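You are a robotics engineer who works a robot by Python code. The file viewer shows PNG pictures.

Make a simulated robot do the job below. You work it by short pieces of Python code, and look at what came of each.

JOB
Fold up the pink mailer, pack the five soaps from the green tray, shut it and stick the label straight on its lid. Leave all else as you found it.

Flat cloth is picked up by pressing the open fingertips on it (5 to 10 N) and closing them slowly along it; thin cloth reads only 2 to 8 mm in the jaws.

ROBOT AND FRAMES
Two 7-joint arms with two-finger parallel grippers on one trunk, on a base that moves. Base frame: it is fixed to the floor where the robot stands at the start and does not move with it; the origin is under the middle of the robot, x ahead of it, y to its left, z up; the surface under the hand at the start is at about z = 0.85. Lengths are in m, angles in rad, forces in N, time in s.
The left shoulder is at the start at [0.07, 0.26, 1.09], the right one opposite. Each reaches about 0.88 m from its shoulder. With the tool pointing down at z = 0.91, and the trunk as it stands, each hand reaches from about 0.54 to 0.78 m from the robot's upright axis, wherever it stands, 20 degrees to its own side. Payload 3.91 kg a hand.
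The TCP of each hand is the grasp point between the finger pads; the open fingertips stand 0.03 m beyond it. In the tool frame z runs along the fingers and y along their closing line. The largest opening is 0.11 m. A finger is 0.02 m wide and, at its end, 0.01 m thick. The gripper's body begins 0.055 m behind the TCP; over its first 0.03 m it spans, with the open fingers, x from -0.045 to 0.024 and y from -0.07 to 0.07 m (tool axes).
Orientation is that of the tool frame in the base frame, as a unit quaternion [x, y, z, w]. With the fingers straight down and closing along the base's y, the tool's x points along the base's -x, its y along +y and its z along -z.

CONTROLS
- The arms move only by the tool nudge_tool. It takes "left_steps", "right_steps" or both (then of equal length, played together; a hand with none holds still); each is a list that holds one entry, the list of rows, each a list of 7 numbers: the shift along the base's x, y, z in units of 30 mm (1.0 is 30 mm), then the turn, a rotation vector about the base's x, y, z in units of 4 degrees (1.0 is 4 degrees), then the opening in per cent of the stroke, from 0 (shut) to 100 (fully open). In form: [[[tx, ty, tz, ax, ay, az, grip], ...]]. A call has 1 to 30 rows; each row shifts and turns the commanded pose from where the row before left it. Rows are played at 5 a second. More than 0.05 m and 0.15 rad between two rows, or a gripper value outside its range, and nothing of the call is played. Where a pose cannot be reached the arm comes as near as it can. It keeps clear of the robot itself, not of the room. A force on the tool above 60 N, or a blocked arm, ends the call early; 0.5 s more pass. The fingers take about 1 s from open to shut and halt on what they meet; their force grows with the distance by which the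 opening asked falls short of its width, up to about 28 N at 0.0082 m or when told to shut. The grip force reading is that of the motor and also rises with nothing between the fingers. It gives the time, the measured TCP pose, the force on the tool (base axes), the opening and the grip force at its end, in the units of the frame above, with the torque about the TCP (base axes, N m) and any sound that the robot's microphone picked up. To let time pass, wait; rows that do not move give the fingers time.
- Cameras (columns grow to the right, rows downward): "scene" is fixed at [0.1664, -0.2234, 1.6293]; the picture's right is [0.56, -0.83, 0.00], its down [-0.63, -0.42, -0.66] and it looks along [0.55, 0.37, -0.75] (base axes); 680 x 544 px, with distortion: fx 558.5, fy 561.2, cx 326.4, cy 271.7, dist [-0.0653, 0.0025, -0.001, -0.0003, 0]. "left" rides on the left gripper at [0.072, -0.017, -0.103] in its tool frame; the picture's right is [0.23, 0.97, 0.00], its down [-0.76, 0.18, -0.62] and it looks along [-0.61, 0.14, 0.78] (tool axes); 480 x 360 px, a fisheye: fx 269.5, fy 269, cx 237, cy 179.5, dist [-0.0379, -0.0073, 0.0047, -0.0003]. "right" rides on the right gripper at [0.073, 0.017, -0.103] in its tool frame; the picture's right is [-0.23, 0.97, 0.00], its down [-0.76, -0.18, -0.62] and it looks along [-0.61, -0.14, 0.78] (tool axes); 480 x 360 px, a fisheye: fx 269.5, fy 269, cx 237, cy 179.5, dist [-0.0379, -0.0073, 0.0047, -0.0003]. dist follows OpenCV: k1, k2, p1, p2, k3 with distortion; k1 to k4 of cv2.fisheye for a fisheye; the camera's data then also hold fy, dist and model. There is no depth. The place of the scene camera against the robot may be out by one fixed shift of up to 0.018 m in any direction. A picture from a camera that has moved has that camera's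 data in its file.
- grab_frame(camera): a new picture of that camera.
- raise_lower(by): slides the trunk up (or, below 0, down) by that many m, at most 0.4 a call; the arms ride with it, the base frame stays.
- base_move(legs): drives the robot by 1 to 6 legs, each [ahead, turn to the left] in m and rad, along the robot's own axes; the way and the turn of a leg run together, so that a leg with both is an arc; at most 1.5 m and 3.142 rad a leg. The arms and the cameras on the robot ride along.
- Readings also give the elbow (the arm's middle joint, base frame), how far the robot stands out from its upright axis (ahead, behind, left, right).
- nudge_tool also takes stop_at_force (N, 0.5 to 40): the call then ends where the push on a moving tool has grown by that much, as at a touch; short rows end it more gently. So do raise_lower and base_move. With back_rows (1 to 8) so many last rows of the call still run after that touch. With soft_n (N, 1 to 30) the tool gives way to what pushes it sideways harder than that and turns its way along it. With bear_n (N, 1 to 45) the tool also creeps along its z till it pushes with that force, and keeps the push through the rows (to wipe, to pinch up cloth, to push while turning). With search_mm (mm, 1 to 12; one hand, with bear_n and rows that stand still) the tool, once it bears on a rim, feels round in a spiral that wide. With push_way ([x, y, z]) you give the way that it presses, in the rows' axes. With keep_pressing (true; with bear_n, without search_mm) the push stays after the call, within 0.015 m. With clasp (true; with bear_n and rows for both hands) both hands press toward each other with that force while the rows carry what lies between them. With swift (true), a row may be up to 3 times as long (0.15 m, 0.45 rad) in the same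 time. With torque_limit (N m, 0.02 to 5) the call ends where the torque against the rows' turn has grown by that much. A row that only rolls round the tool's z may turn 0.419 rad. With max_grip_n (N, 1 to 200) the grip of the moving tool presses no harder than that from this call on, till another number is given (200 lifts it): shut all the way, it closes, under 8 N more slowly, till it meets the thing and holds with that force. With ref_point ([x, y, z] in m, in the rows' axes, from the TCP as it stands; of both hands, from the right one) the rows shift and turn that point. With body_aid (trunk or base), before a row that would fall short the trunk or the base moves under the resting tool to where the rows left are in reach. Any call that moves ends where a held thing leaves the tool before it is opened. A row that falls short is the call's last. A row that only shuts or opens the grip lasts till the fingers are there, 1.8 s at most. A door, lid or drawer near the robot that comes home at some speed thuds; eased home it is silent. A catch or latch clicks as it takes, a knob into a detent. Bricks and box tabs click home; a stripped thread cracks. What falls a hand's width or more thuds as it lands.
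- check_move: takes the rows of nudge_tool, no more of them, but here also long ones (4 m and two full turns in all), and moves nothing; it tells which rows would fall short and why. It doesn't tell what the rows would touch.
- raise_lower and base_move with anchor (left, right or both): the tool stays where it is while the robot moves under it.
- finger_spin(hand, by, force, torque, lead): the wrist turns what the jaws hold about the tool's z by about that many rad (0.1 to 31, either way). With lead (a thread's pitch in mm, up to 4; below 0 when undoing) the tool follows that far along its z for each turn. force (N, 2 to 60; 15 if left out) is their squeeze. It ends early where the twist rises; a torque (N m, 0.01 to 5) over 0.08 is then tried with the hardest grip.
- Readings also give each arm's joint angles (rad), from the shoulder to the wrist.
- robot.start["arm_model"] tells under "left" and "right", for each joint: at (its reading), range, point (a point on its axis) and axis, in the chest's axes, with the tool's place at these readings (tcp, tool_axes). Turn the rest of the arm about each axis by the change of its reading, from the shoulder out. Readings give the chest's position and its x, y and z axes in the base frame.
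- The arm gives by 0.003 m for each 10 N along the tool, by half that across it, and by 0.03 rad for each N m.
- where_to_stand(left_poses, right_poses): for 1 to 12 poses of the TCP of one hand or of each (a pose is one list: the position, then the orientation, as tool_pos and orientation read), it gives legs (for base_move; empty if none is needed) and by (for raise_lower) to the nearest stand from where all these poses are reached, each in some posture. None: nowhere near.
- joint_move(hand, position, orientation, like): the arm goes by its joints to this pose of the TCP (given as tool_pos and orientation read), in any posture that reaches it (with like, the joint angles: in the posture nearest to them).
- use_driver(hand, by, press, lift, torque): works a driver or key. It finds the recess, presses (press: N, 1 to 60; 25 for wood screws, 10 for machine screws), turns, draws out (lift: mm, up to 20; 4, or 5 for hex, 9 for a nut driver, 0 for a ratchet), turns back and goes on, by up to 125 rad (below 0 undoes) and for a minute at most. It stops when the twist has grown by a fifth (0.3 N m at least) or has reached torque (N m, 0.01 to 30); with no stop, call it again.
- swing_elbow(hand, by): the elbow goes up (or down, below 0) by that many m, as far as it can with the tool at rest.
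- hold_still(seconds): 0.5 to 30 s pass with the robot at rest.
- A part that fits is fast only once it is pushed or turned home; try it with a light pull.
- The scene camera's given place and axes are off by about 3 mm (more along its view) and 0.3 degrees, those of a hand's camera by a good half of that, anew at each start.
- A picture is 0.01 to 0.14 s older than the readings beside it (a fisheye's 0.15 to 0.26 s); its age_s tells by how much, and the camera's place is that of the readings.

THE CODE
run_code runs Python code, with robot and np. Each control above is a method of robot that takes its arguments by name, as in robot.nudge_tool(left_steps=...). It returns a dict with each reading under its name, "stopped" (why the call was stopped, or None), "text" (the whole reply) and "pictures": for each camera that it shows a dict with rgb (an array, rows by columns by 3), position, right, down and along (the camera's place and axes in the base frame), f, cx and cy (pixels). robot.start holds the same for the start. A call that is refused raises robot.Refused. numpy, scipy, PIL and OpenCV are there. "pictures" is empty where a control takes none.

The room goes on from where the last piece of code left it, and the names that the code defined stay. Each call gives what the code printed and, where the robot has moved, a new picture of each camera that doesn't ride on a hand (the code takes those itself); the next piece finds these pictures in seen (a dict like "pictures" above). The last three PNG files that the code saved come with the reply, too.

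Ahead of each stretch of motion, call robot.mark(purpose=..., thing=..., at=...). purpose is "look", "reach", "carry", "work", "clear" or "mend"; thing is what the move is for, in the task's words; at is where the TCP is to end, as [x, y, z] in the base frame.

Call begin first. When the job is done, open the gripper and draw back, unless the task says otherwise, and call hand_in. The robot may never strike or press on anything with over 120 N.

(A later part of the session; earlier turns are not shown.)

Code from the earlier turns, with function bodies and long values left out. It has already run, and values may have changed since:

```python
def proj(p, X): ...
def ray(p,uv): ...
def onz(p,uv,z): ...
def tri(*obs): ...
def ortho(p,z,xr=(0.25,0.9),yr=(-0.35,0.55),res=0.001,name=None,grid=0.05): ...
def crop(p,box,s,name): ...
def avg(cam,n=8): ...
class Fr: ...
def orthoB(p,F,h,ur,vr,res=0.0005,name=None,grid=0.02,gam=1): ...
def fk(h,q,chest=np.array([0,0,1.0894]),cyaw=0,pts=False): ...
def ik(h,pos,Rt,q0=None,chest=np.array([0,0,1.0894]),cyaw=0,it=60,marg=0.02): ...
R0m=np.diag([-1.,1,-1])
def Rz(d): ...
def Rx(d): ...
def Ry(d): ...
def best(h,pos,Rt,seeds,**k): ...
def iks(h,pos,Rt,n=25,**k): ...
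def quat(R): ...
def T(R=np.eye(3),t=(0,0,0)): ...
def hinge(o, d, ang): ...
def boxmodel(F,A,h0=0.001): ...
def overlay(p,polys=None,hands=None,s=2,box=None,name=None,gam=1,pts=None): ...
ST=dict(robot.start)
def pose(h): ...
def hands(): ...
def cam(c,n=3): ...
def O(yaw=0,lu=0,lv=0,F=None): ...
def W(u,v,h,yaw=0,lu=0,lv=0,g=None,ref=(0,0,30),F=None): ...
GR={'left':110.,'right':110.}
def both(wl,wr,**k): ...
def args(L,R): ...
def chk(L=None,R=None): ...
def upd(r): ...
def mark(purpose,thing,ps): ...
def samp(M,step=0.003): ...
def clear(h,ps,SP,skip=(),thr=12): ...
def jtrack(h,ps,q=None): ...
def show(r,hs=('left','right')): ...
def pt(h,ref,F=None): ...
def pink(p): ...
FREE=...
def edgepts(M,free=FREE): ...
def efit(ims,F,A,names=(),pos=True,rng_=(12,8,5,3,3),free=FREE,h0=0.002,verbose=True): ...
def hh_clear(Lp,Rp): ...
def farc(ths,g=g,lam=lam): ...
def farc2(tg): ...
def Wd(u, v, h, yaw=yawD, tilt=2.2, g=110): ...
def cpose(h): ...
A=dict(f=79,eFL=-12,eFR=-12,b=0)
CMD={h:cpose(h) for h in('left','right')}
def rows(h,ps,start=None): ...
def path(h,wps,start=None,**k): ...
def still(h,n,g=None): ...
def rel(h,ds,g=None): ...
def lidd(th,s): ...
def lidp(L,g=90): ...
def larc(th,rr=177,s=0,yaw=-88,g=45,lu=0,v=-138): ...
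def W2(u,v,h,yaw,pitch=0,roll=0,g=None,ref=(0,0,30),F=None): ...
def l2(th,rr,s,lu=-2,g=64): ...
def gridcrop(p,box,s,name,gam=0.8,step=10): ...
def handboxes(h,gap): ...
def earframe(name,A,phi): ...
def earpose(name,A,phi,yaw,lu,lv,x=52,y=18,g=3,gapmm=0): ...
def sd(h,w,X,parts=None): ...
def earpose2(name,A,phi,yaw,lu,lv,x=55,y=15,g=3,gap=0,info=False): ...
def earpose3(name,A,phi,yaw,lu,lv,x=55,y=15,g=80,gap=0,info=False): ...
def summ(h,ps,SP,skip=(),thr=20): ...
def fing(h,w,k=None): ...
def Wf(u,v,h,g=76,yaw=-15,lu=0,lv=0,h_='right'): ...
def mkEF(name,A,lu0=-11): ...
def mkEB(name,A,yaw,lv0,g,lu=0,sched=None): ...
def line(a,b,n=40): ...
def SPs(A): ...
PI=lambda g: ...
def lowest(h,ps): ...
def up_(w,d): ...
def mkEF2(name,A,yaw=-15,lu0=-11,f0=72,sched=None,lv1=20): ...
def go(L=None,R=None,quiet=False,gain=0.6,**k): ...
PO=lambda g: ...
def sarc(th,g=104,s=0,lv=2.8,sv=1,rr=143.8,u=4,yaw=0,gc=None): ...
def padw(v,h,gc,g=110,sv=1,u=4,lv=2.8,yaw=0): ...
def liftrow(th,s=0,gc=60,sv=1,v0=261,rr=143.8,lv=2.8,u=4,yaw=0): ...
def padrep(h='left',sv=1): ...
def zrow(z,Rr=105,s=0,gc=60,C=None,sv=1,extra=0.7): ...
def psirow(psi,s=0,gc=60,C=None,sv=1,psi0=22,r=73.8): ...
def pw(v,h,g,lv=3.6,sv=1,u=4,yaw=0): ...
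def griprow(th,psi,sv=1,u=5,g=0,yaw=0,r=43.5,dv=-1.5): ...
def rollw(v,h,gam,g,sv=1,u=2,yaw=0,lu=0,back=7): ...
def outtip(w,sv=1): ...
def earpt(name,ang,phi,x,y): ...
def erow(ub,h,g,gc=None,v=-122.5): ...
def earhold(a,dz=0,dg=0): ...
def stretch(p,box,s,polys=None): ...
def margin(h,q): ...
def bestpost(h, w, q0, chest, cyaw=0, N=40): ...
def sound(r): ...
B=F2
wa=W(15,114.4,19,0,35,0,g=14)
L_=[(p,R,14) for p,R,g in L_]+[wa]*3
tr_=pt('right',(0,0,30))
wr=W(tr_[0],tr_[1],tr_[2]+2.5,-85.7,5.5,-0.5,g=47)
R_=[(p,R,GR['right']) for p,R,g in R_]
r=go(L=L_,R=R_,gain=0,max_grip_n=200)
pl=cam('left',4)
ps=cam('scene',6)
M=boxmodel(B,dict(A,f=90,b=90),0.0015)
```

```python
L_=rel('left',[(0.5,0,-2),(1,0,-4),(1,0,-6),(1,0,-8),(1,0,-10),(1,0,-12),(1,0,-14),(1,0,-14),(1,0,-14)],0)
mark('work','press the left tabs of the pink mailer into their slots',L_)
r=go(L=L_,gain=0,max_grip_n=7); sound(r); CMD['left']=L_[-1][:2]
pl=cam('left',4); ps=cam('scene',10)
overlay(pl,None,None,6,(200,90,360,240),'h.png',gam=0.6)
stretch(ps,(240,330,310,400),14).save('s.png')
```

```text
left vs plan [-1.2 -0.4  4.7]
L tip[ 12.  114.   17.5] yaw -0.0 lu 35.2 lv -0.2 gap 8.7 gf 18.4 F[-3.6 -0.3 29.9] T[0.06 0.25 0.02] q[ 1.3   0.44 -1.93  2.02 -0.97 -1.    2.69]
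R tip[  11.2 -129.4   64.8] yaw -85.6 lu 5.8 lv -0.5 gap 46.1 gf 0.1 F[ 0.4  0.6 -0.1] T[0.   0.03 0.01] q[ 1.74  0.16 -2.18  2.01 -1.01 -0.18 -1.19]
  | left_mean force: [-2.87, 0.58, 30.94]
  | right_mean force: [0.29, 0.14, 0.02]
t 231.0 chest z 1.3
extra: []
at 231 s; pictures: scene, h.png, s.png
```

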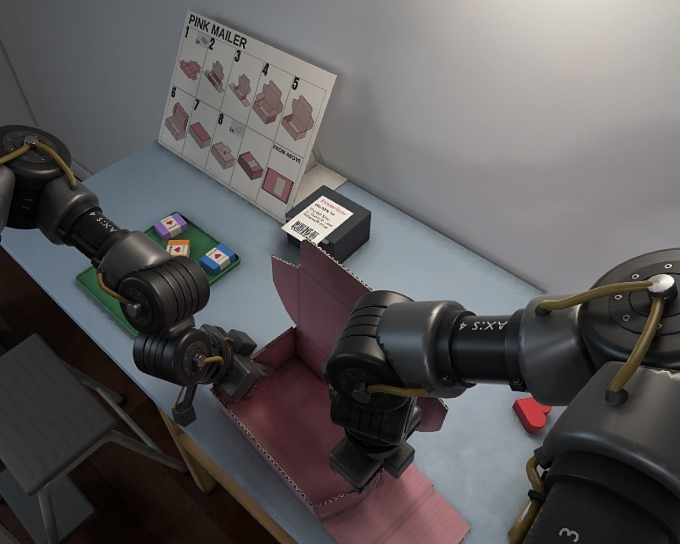

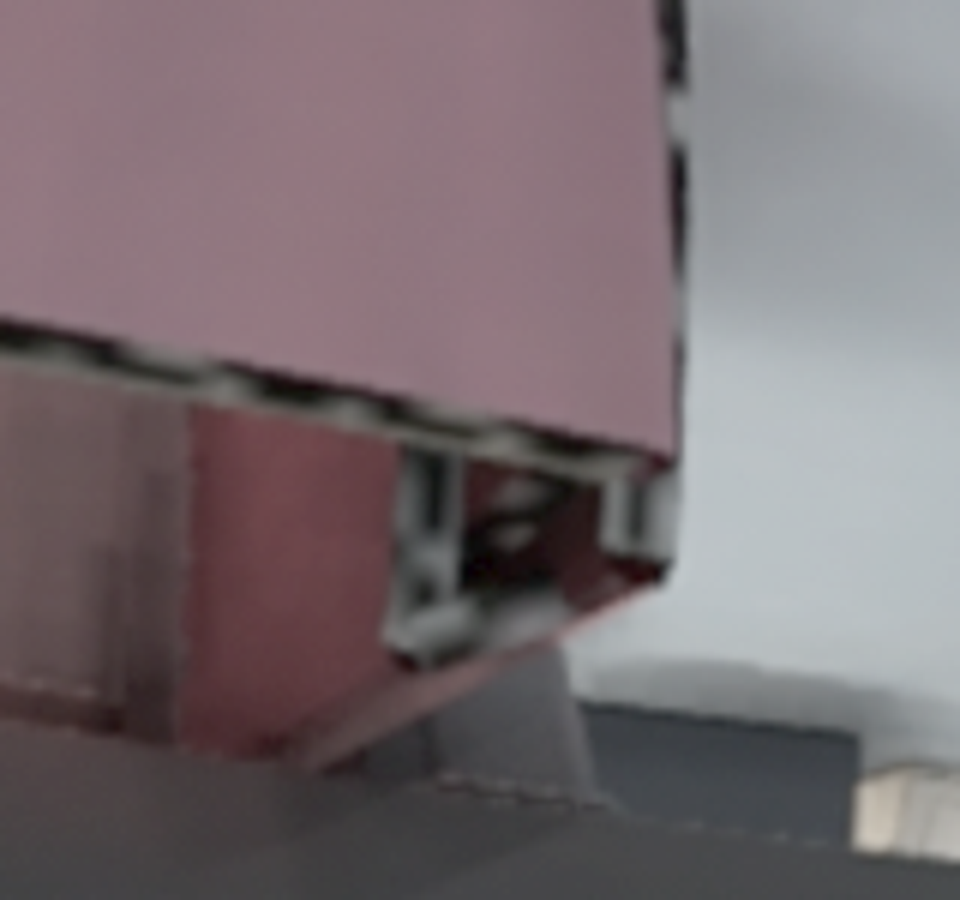

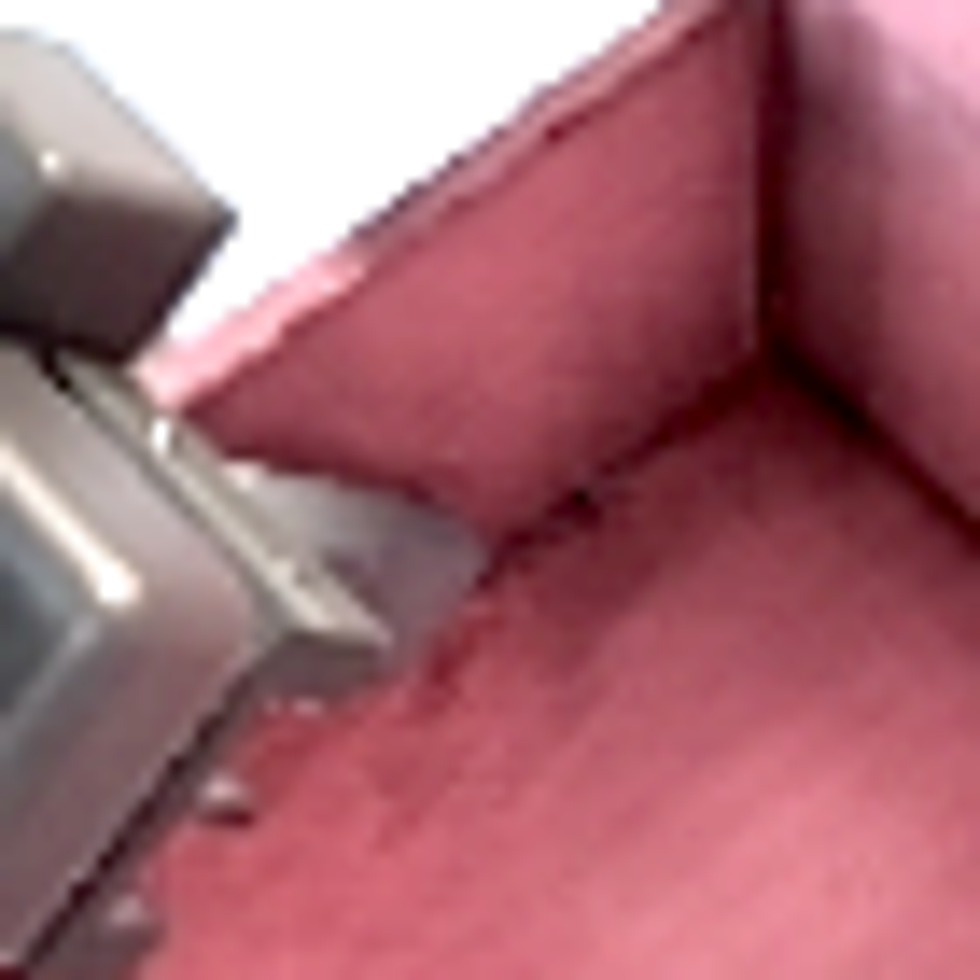

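```python
pr=cam('right',4); ps=cam('scene',6)
F2,a2=efit([ps],B,dict(A,b=85),names=('lid',),pos=True,free={k:FREE[k] for k in('tuck','dL','iR')})
M=boxmodel(F2,dict(a2,f=82,eFR=84,eBR=82),0.0015)
overlay(pr,M,None,3,None,'h.png',gam=0.7)
overlay(ps,M,None,4,(170,230,490,544),'s.png',gam=0.7)
```

```text
fit [-1.32 -0.36  0.45  3.66] n [51] rms 0.24 -> [0.4588 0.0156 0.85  ] -13.79
at 231 s; pictures: h.png, s.png
```

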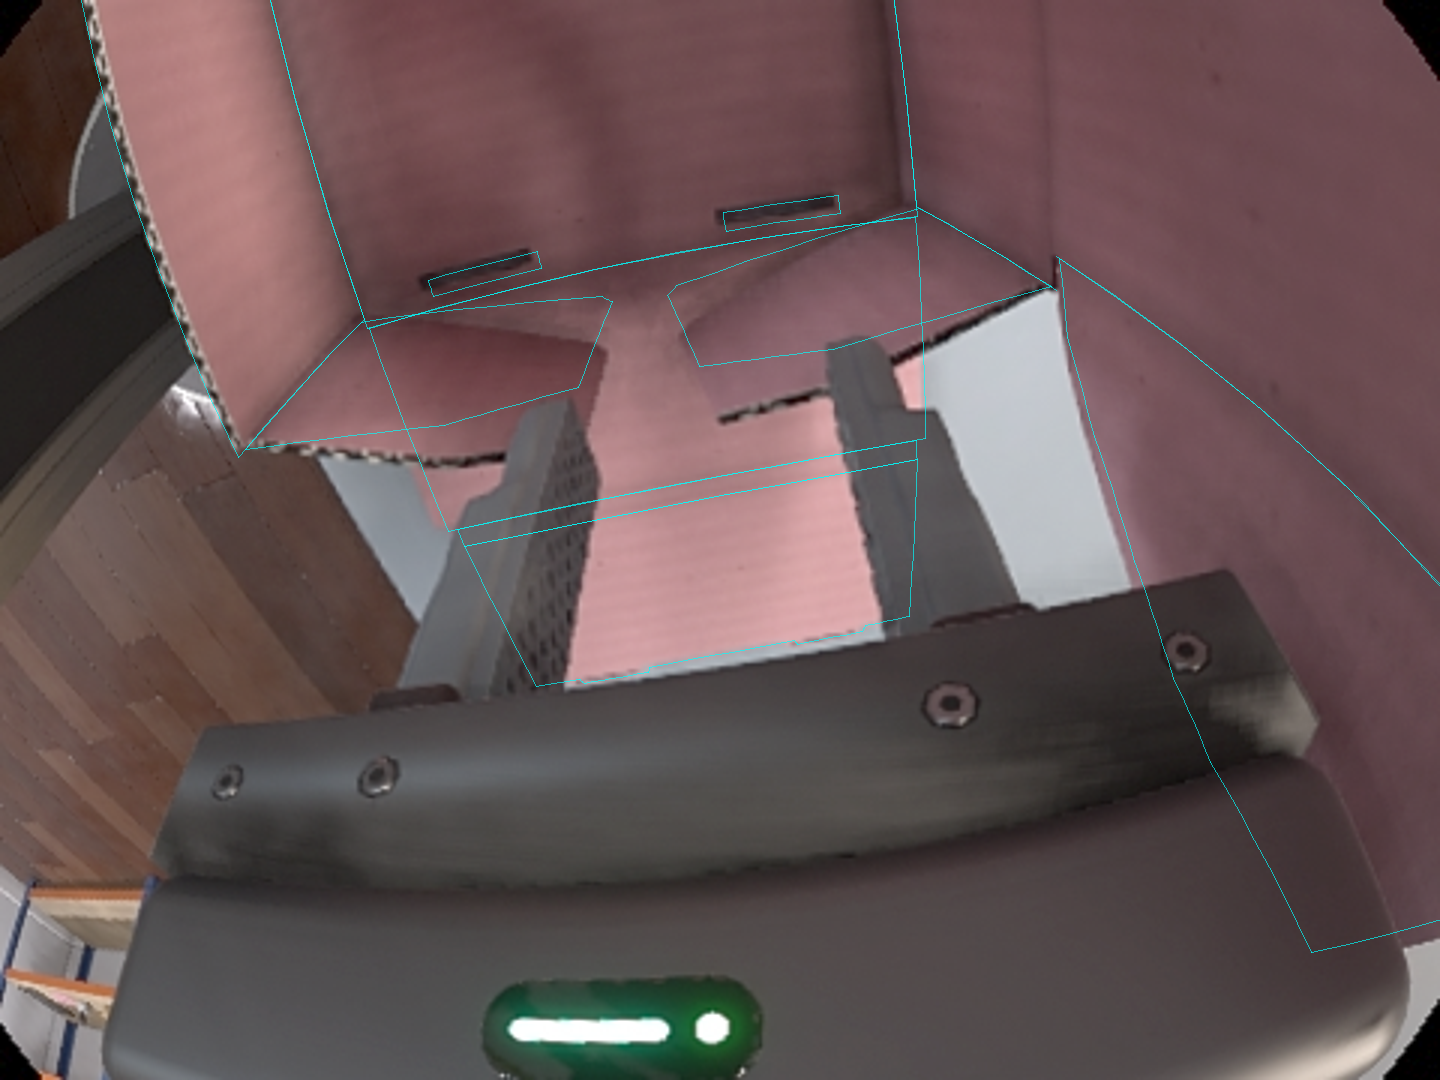

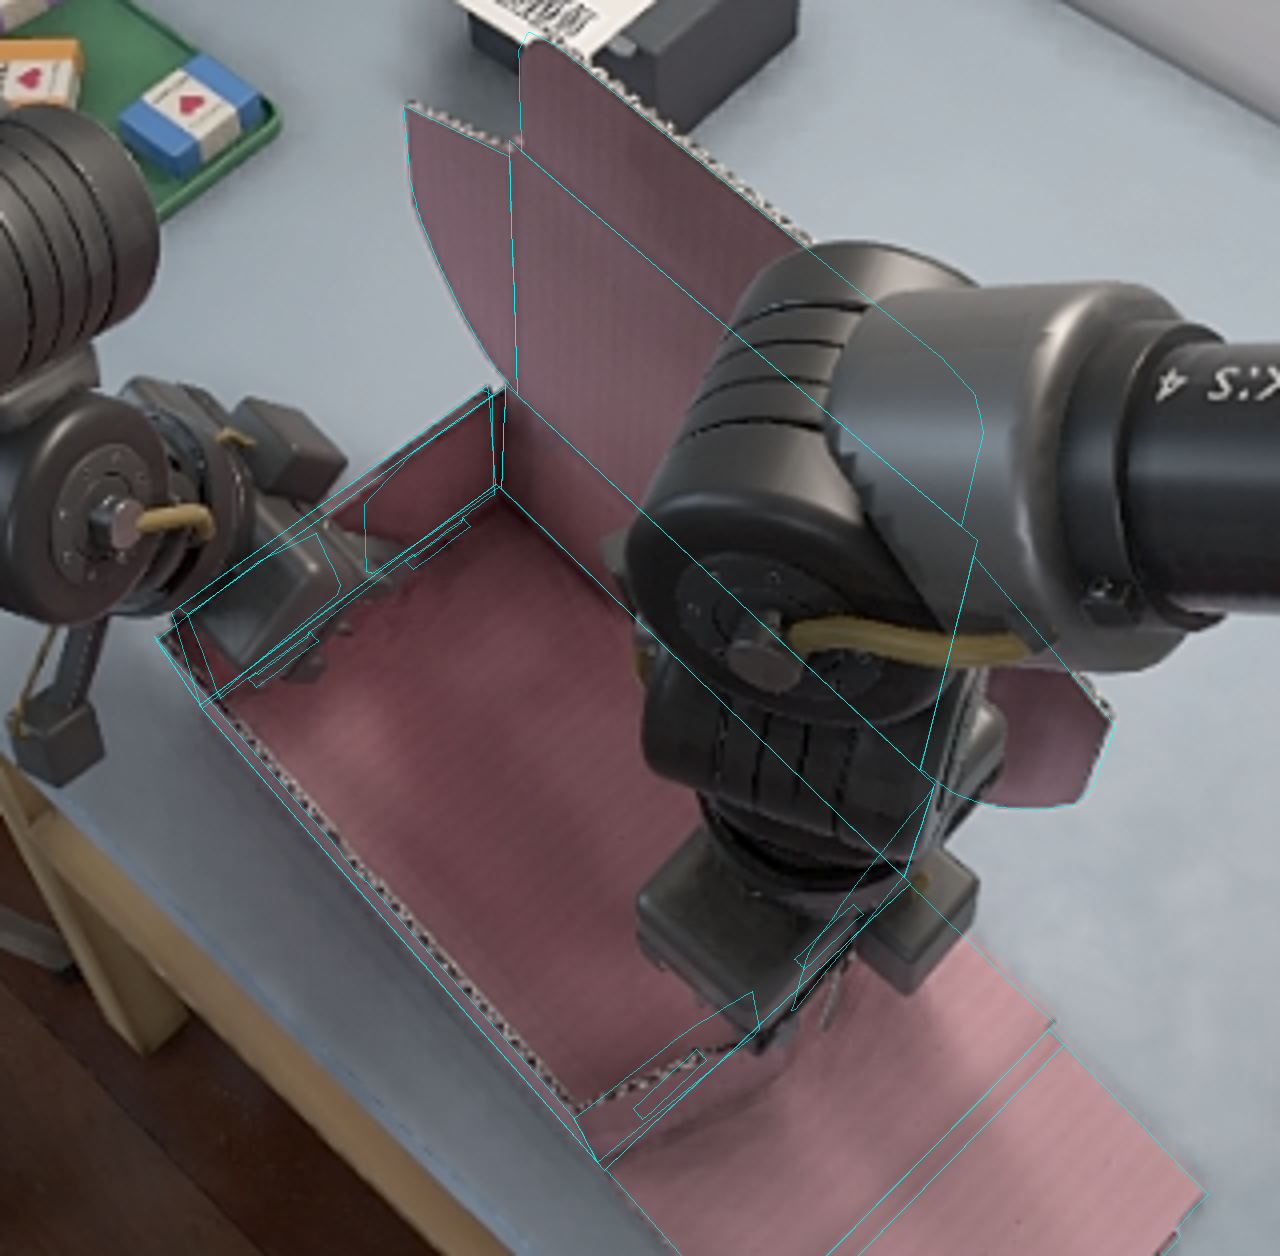

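```python
L_=rel('left',[(0,0,2),(0,0,3),(0,0,3),(0,0,2),(0,0,0),(0,0,-2),(0,0,-3),(0,0,-3),(0,0,-3)],10.2)
R_=rel('right',[(0,0,-1),(0,0,-2),(0,0,-2.5)]+[(0,0,-2.5)]*6)
r=go(L=L_,R=R_,gain=0,max_grip_n=200); sound(r); CMD['left']=L_[-1][:2]
pl=cam('left',4); ps=cam('scene',10)
overlay(pl,None,None,6,(200,90,360,240),'h.png',gam=0.6)
stretch(ps,(240,330,310,400),14).save('s.png')
```

```text
left vs plan [-1.7 -1.4  3.8]
right vs plan [-0.4 -2.8 -0.1]
L tip[ 11.8 112.8  11.8] yaw 0.2 lu 33.3 lv -0.4 gap 10.2 gf 1.3 F[-0.  -2.4 25.7] T[0.   1.25 0.07] q[ 1.31  0.43 -1.94  2.01 -0.98 -0.96  2.72]
R tip[  11.2 -128.7   64.9] yaw -85.6 lu 6.0 lv -0.5 gap 46.2 gf 0.1 F[-1.   0.5  4.4] T[-0.01 -0.08 -0.02] q[ 1.74  0.16 -2.18  2.01 -1.01 -0.18 -1.18]
  | left_mean force: [-0.53, -1.81, 26.41]
  | right_mean force: [-1.95, -0.05, 3.46]
t 232.9 chest z 1.2997
extra: []
at 234 s; pictures: scene, h.png, s.png
```

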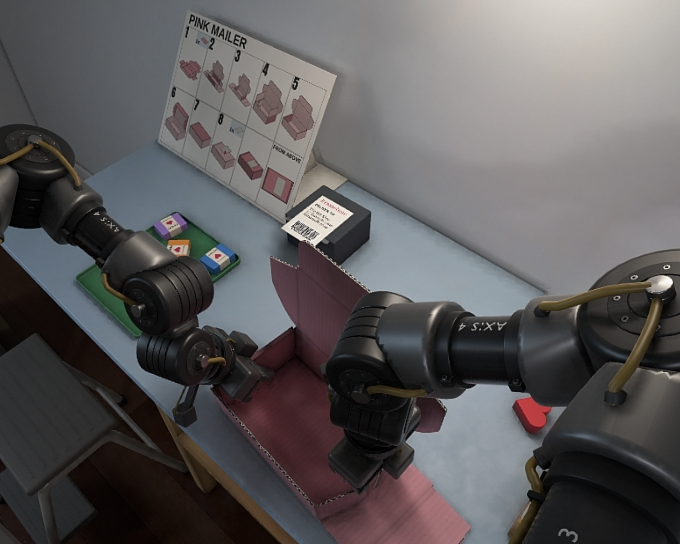

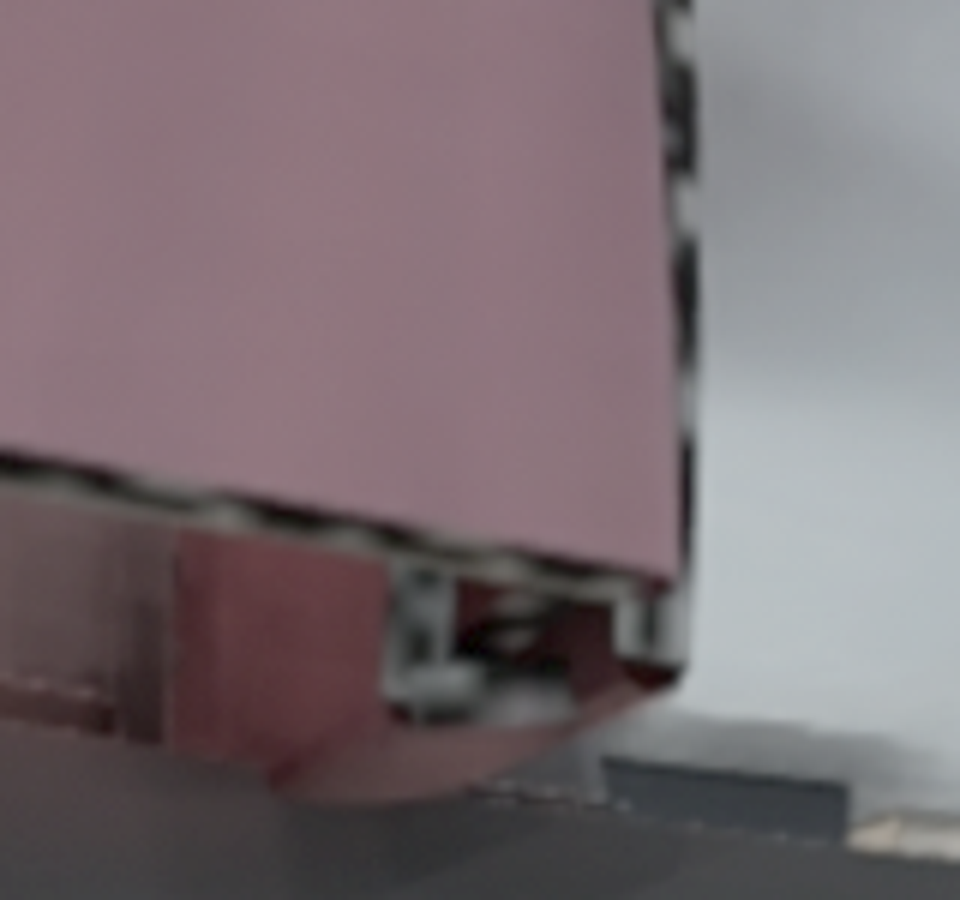

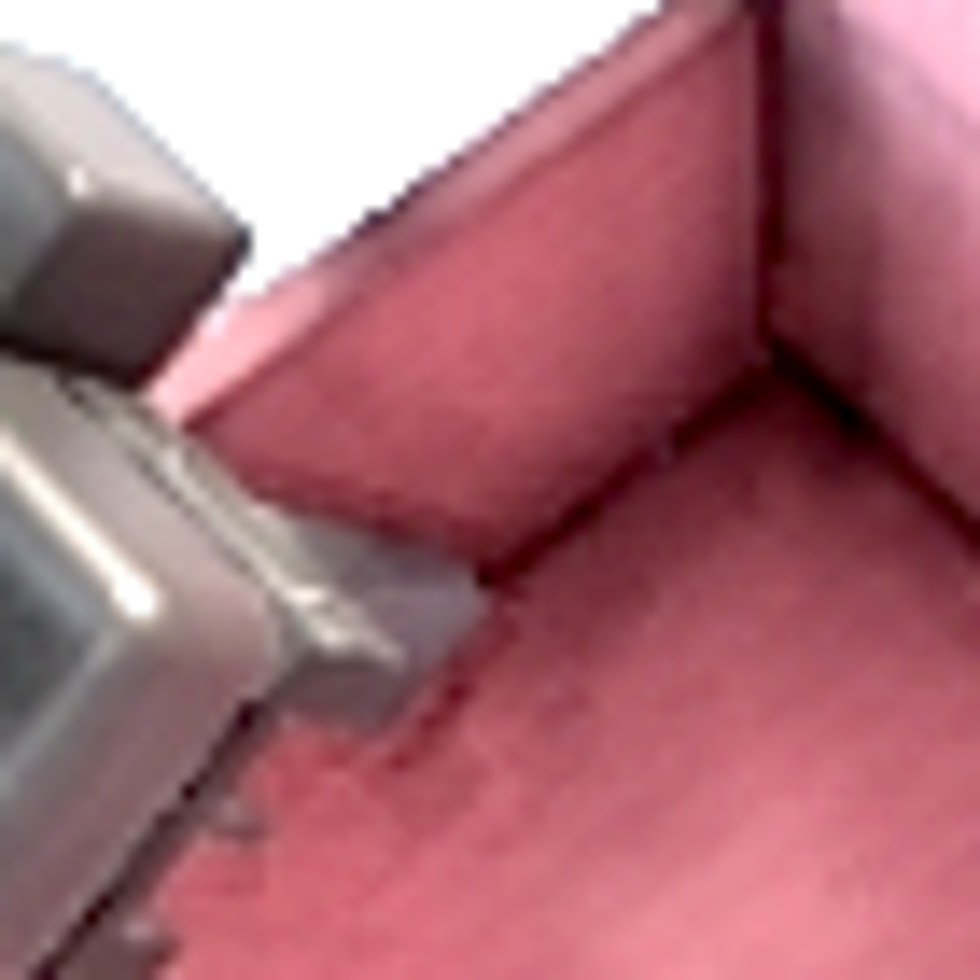

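```python
L_=rel('left',[(0,0,0),(0,0,0),(0,0,-2),(0,0,-4),(0,0,-5),(0,0,-5),(0,0,-5)],10.2)
R_=rel('right',[(0,0,-1),(0,0,-1.7)]+[(0,0,-1.7)]*5)
r=go(L=L_,R=R_,gain=0); sound(r); CMD['left']=L_[-1][:2]
pl=cam('left',4); ps=cam('scene',10)
overlay(pl,None,None,6,(200,90,360,240),'h.png',gam=0.6)
stretch(ps,(240,330,310,400),14).save('s.png')
```

```text
left vs plan [-1.5  0.8  4.1]
right vs plan [-1.8 -1.9  1.5]
L tip[ 10.7 114.9   9.9] yaw 0.2 lu 32.7 lv -0.4 gap 10.1 gf 0.9 F[-2.2 -3.5 36.2] T[0.07 1.69 0.1 ] q[ 1.31  0.43 -1.93  2.   -0.99 -0.95  2.71]
R tip[  10.  -127.8   65.5] yaw -85.6 lu 6.3 lv -0.7 gap 46.2 gf 0.1 F[-0.7 -0.6  6.7] T[ 0.03 -0.15  0.02] q[ 1.74  0.16 -2.18  2.02 -1.01 -0.19 -1.18]
  | left_mean force: [-2.91, -2.84, 35.9]
  | right_mean force: [-0.75, 0.15, 6.9]
t 235.3 chest z 1.2997
extra: []
at 236 s; pictures: scene, h.png, s.png
```

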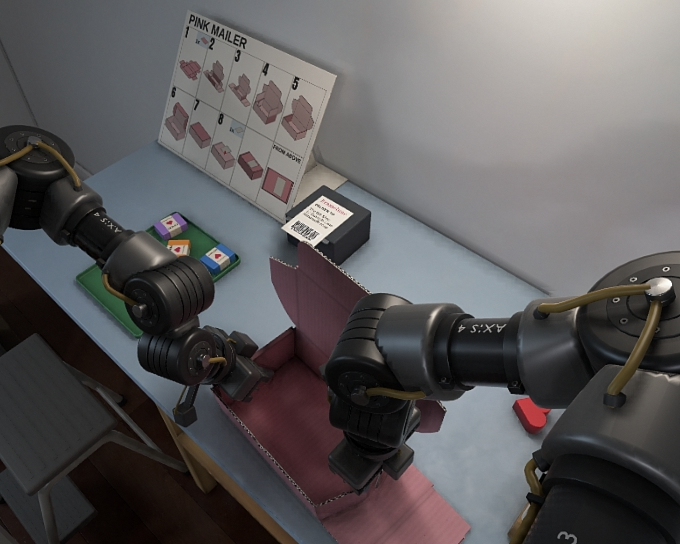

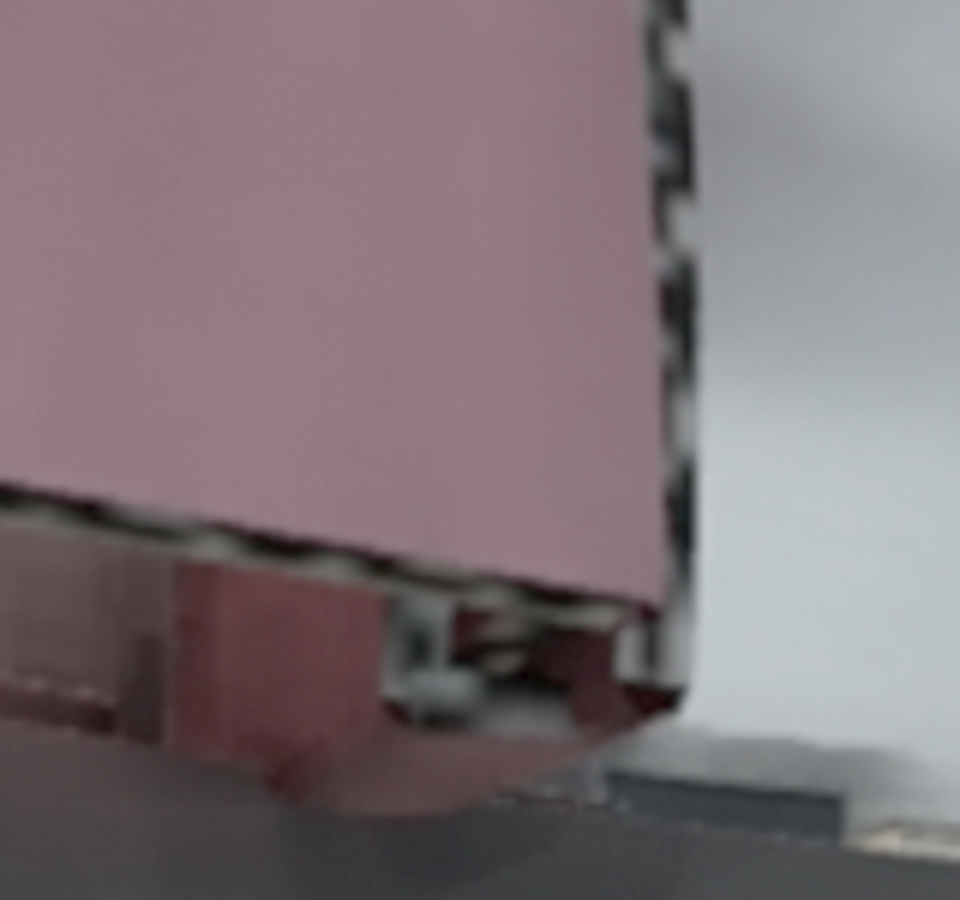

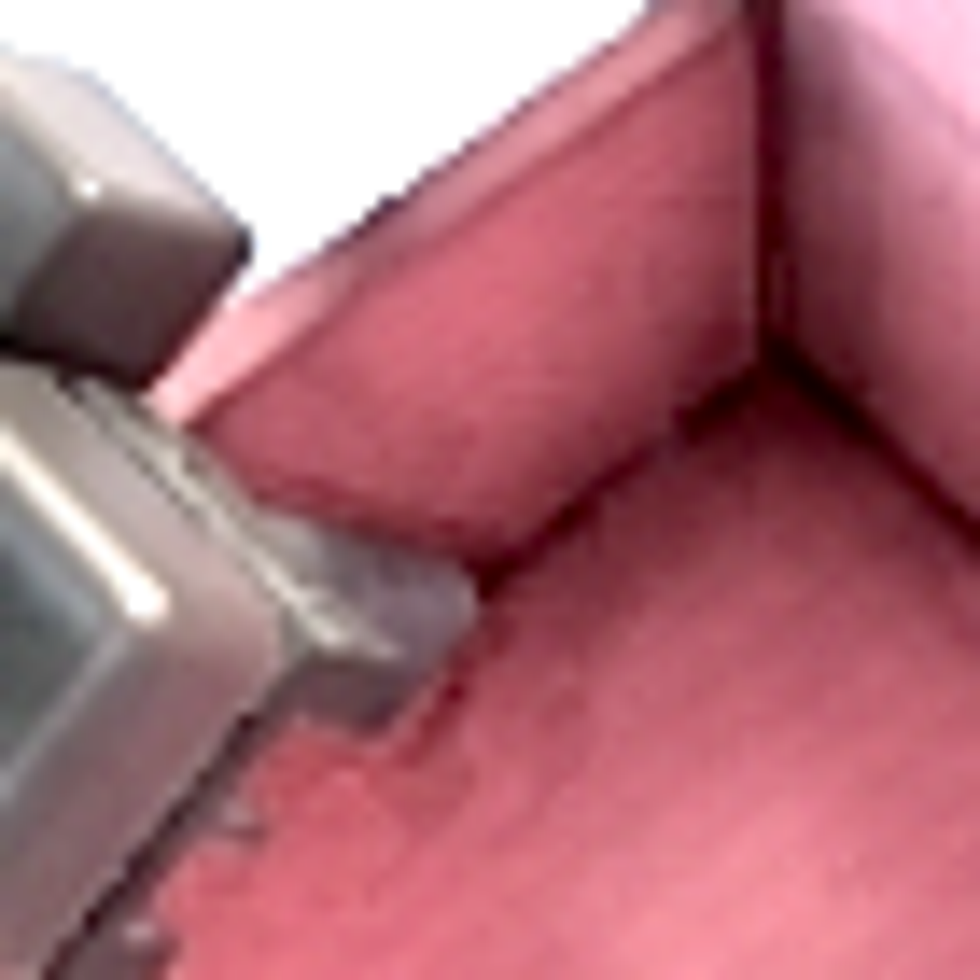

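```python
def rotabout(C,pt_,Rb,d=(0,0,0)):
    Rw=B.R@Rb@B.R.T; P=B.w(np.array(pt_)/1000.)
    return (P+Rw@(C[0]-P)+B.R@np.array(d)/1000.,Rw@C[1])
C=CMD['left']
L_=[(*rotabout(C,(-50,114,60),Rx(a),(0,dv,0)),g) for a,dv,g in((0.6,0.4,7),(1.2,0.8,7),(1.8,1.2,7),(2.4,1.5,7),(2.4,1.5,7),(2.4,1.5,7))]
print((B.l(L_[-1][0]+L_[-1][1]@np.array([0,0,0.03]))-B.l(C[0]+C[1]@np.array([0,0,0.03])))*1000)
r=go(L=L_,gain=0); sound(r); CMD['left']=L_[-1][:2]
pl=cam('left',4); ps=cam('scene',10)
overlay(pl,None,None,6,(200,90,360,240),'h.png',gam=0.6)
stretch(ps,(240,330,310,400),14).save('s.png')
```

```text
[-0.          4.13781532  0.07201197]
left vs plan [-1.7 -2.   5. ]
L tip[ 10.3 115.1   9.8] yaw -0.8 lu 32.4 lv -1.0 gap 9.4 gf 16.9 F[-3.1 -5.7 32.3] T[-0.51  1.7  -0.14] q[ 1.31  0.41 -1.93  1.99 -1.03 -0.94  2.74]
R tip[  10.1 -128.2   65.5] yaw -85.6 lu 6.3 lv -0.7 gap 46.1 gf 0.1 F[-1.1 -0.6  6.7] T[-0.02 -0.15 -0.02] q[ 1.74  0.16 -2.18  2.02 -1.01 -0.19 -1.18]
  | left_mean force: [-4.13, -5.08, 33.31]
  | right_mean force: [-0.89, -0.19, 6.75]
t 236.8 chest z 1.2997
extra: []
at 237 s; pictures: scene, h.png, s.png
```

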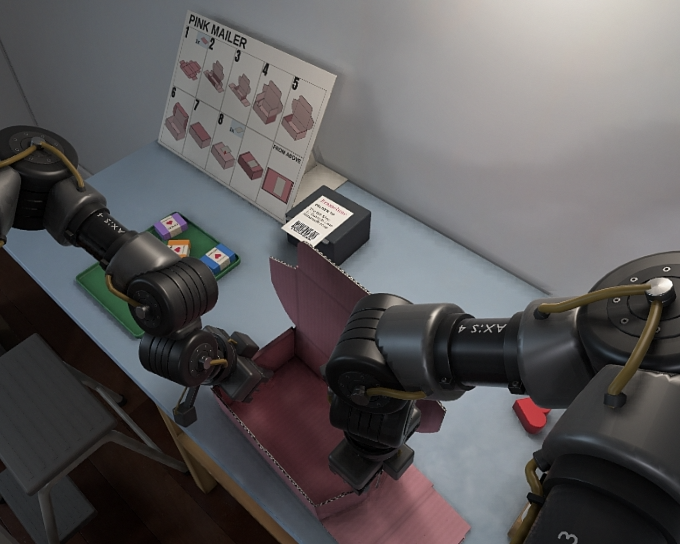

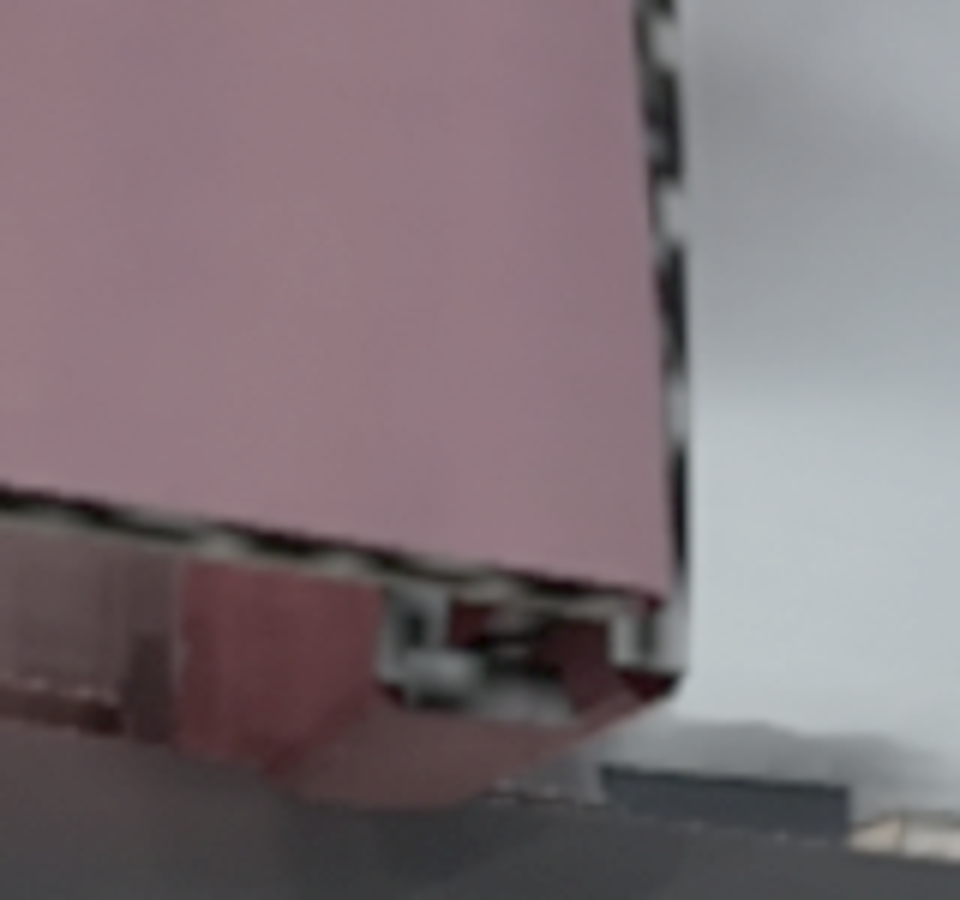

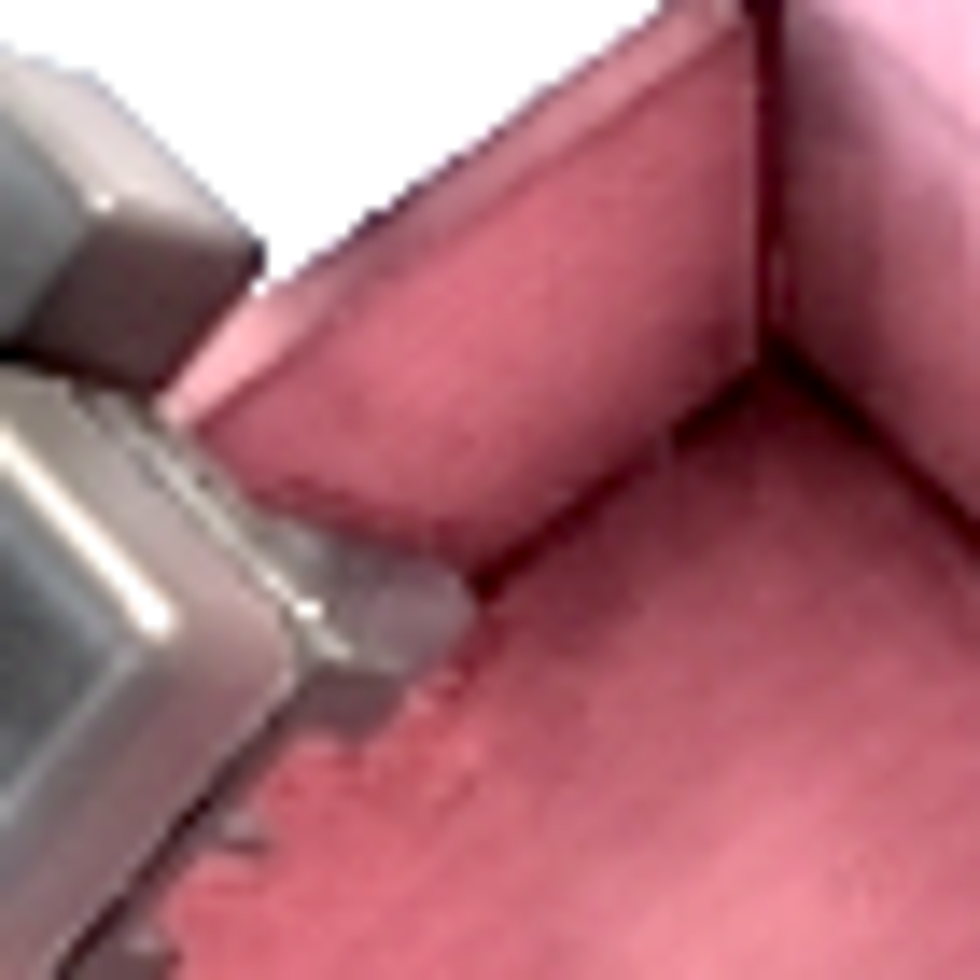

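```python
def cpt(C,ref): return B.l(C[0]+C[1]@np.array(ref)/1000.)*1000
C=CMD['left']
print('cmd corner',cpt(C,(24,-4,-55)),'act',pt('left',(24,-4,-55)),'cmd padcorner',cpt(C,(10,-4.7,30)),'act',pt('left',(10,-4.7,30)))
def presspose(p,rho,g,vfoot,hrail,urail=-52,sv=1,vtop=110.5):
    R=B.R@Rx(sv*rho)@Ry(-p)@R0m; Rb=B.R.T@R
    foot=Rb@np.array([10,-sv*g/2,30]); c0=Rb@np.array([24,0,-55]); y=Rb[:,1]
    v=sv*vfoot-foot[1]; s=(sv*vtop-v-c0[1])/y[1]; c=c0+s*y
    o=np.array([urail-c[0],v,hrail-c[2]])
    return (B.w(o/1000),R,g),s
for p,rho,g in((40,12,38),(42,14,42)):
    w,s=presspose(p,rho,g,110,67)
    print(p,rho,round(s,1),lowest('left',[w]),cpt(w,(10,-g/2,30)),summ('left',[w],SPs(dict(A,f=85,b=85,aL=90,bL=90)),thr=20))
    chk(L=path('left',[w]))
```

```text
cmd corner [-52.41364615 112.20206249  52.7175981 ] act [-55.48721695 109.86581032  68.58423636] cmd padcorner [  7.80847956 114.0821269   -8.85553673] act [  1.87286201 110.51436618   4.31223065]
40 12 -6.6 [7.4] [ 13.36156903 110.           9.52533367] {'base': (6.2, 'tip', 0), 'f': (7.4, 'body2', 0), 'eFL': (0.4, 'body', 0), 'eBL': (3.8, 'tip', 0), 'sL': (-1.4, 'body', 0), 'aL': (-2.3, 'body', 0), 'iL': (-2.3, 'body', 0)}
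check 4 rows: every row is in reach
42 14 -7.1 [9.] [ 15.2801291  110.          11.42885693] {'base': (7.6, 'tip', 0), 'f': (5.3, 'body2', 0), 'eFL': (0.5, 'body', 0), 'eBL': (3.5, 'tip', 0), 'sL': (-1.4, 'body', 0), 'aL': (-2.5, 'body', 0), 'iL': (-2.5, 'body', 0)}
check 4 rows: left hand would fall short: row 4 (row 4: joint 5, 7 at its end (1 is at the shoulder); short by 0.005 m and 0.035 rad; another posture of the arm reaches the last pose; with body_aid the robot looks for a place from which the rows are in reach)
at 237 s; pictures: scene
```

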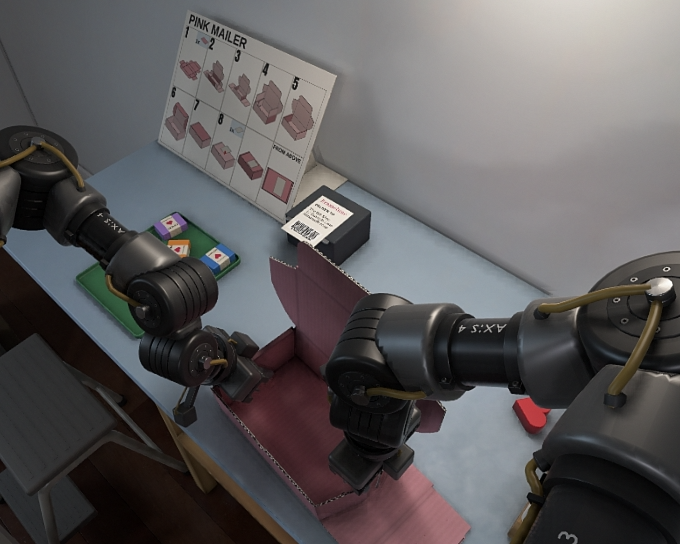

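```python
C=CMD['left']
L_=[(C[0]+np.array([0,0,0.008]),C[1],20),(C[0]+np.array([0,0,0.016]),C[1],38)]
w1=presspose(40,12,38,111,72,-47)[0]
L_+=path('left',[w1],start=L_[-1],n=4,ease=False)
L_+=[presspose(40,12,38,v,h,-47)[0] for v,h in((111.5,68),(111.5,63),(111.5,58),(111.5,54),(111.5,51),(111.5,51),(111.5,51))]
assert 'every row' in chk(L=L_)['text']
mark('work','press the left tabs of the pink mailer into their slots',L_)
r=go(L=L_,gain=0); sound(r); CMD['left']=L_[-1][:2]
print('foot',pt('left',(10,-19,30)),'rail',pt('left',(24,-6.6,-55)))
pl=cam('left',4); ps=cam('scene',10)
overlay(pl,None,None,6,(200,90,360,240),'h.png',gam=0.6)
stretch(ps,(240,330,310,400),14).save('s.png')
```

```text
check 13 rows: every row is in reach
left vs plan [-0.  -1.   6.1]
L tip[ 22.  127.1  18. ] yaw -7.6 lu 38.2 lv -8.7 gap 38.4 gf 0.1 F[-2.7  1.1 35. ] T[-0.36  1.82 -0.01] q[ 1.26  0.32 -1.89  1.96 -1.36 -1.1   2.91]
R tip[  11.8 -128.7   65.2] yaw -85.6 lu 6.3 lv -0.5 gap 46.3 gf 0.1 F[1.  0.1 6.5] T[ 0.02 -0.15  0.04] q[ 1.73  0.16 -2.18  2.01 -1.01 -0.19 -1.19]
  | left_mean force: [-1.17, 0.89, 35.34]
  | right_mean force: [1.03, -0.09, 6.29]
t 239.5 chest z 1.2992
extra: []
foot [ 13.90549243 109.74573534   8.22459951] rail [-49.00185295 110.81049603  68.36021443]
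at 240 s; pictures: scene, h.png, s.png
```

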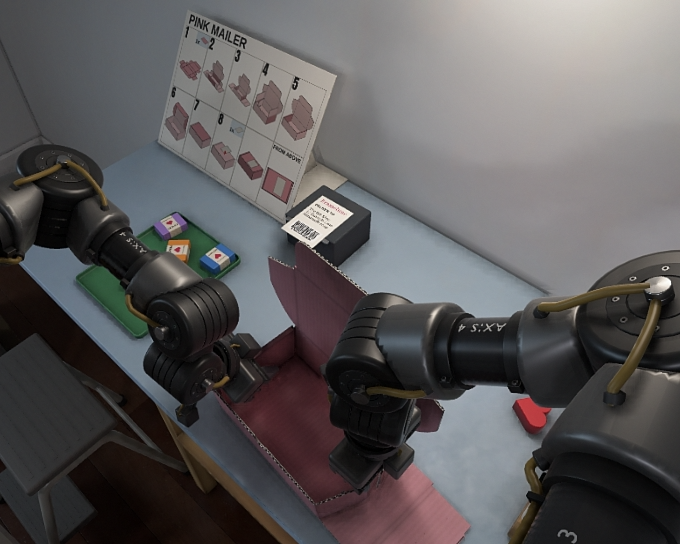

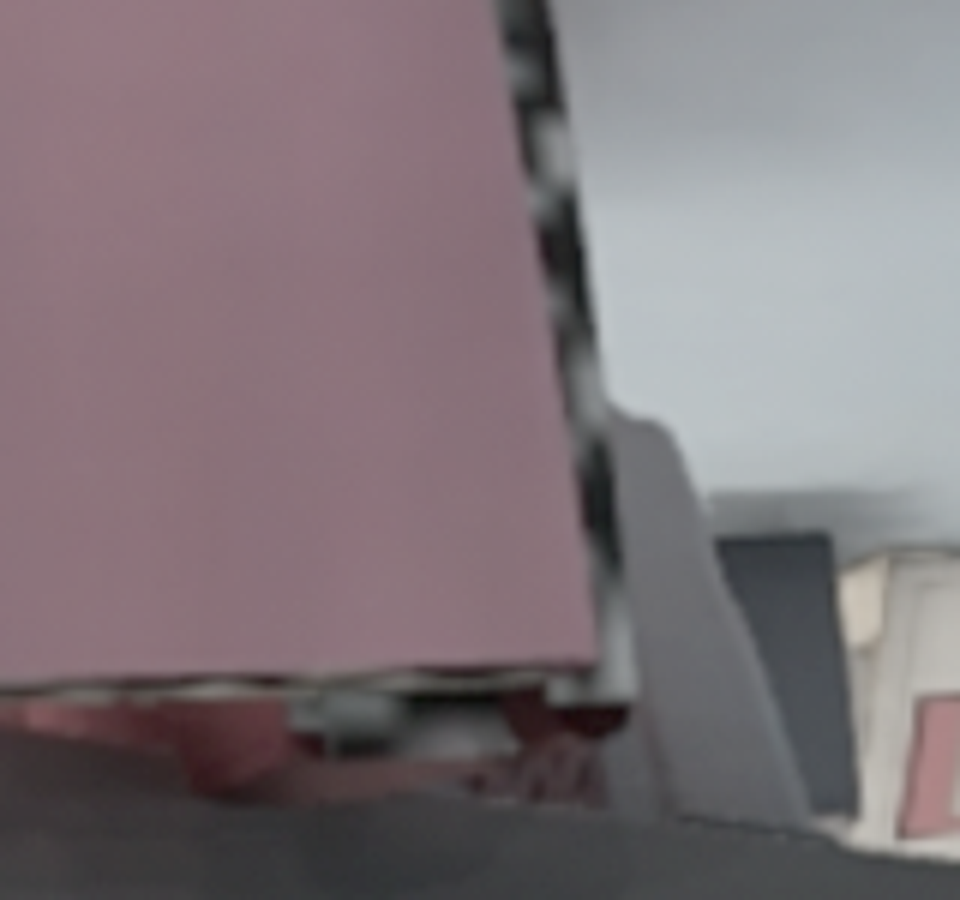

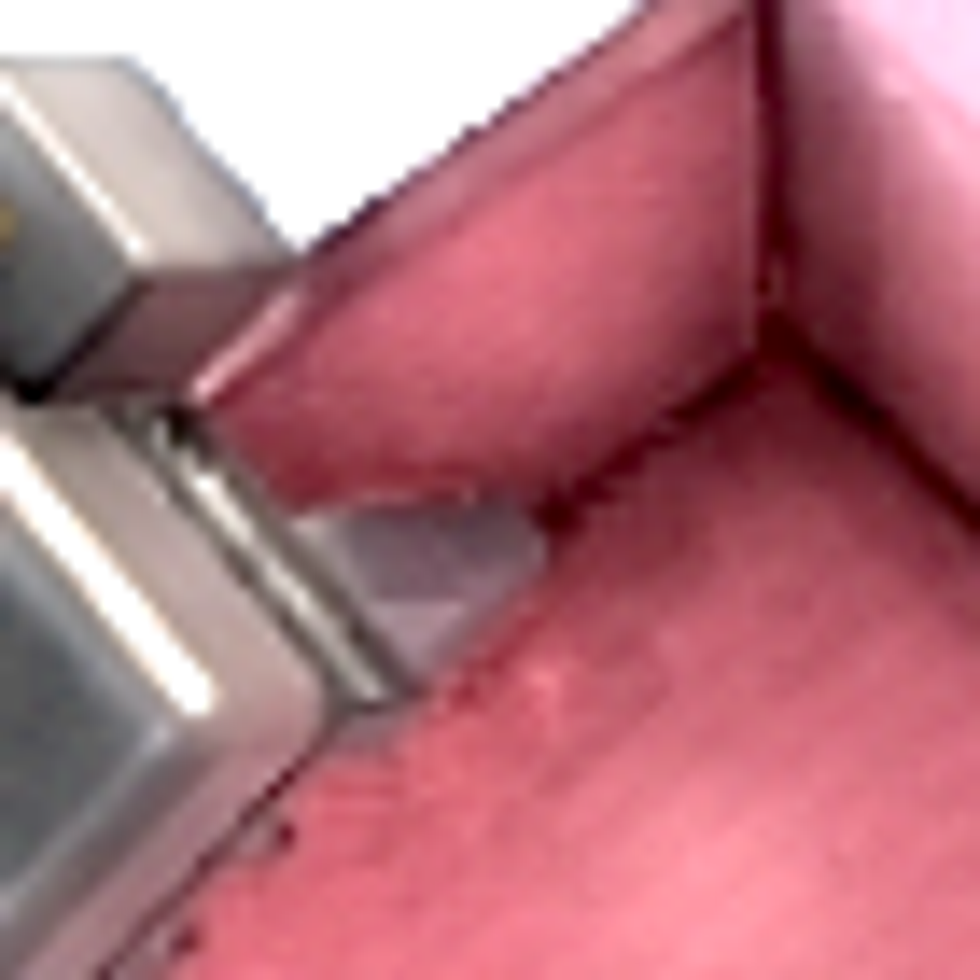

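```python
L_=[presspose(40,12,38,v,h,-47)[0] for v,h in((113,51),(114.5,50),(115.5,48.5),(115.5,47),(115.5,47),(115.5,47))]
assert 'every row' in chk(L=L_)['text']
r=go(L=L_,gain=0); print(r['text']); CMD['left']=L_[-1][:2]
print('foot',pt('left',(10,-19,30)),'rail',pt('left',(24,-6.6,-55)))
pl=cam('left',4); ps=cam('scene',10)
overlay(pl,None,None,6,(200,90,360,240),'h.png',gam=0.6)
stretch(ps,(240,330,310,400),14).save('s.png')
```

```text
check 6 rows: every row is in reach
left vs plan [-0.1 -2.3  6.5]
L tip[ 20.7 128.2  17.2] yaw -7.2 lu 37.9 lv -8.8 gap 38.8 gf 2.0 F[-5.1 -7.7 42.4] T[-0.44  1.94  0.15] q[ 1.26  0.33 -1.88  1.95 -1.34 -1.1   2.89]
R tip[  10.7 -130.1   65.7] yaw -85.6 lu 6.3 lv -0.7 gap 46.0 gf 0.1 F[ 2.4 -0.4  3.9] T[-0.   -0.07  0.02] q[ 1.73  0.16 -2.18  2.01 -1.01 -0.19 -1.19]
  | left_mean force: [-6.71, -6.42, 43.39]
  | right_mean force: [2.14, -0.71, 4.29]
t 241.1 chest z 1.3005
t: 241.1
left_tool_pos: [0.4929, 0.1352, 0.8906]
left_orientation: [0.151, 0.931, 0.053, 0.328]
left_wrist_force: [-6.8, -6.2, 42.4]
left_mean force: [-6.71, -6.42, 43.39]
left_wrist_torque: [0.05, 1.99, 0.15]
left_finger_gap: 0.0388
left_gripper_force: 2.0
left_joint angles: [1.258, 0.332, -1.883, 1.953, -1.339, -1.1, 2.892]
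left_elbow: [0.4191, 0.3516, 1.1776]
right_tool_pos: [0.4352, -0.1123, 0.9455]
right_orientation: [0.764, 0.643, 0.037, 0.041]
right_wrist_force: [2.2, -1.0, 3.9]
right_mean force: [2.14, -0.71, 4.29]
right_wrist_torque: [-0.02, -0.07, 0.02]
right_finger_gap: 0.046
right_gripper_force: 0.1
right_joint angles: [1.73, 0.157, -2.182, 2.009, -1.011, -0.188, -1.19]
right_elbow: [0.4451, -0.2956, 1.3436]
left joints allow a turn about the tool's z of: [6.283, -4.014]
trunk travel left (down, up): [-0.809, 0.131]
robot x, y, heading: [-0.0015, -0.0004, 0.001]
stands out: [0.526, 0.284, 0.42, 0.373]
chest position: [-0.0041, -0.003, 1.3005]
chest axes: [[1.0, -0.0001, 0.0041], [0.0001, 1.0, 0.0021], [-0.0041, -0.0021, 1.0]]
foot [ 12.64841715 110.86350113   7.51904336] rail [-50.04929725 111.69121797  67.87690526]
at 241 s; pictures: scene, h.png, s.png
```

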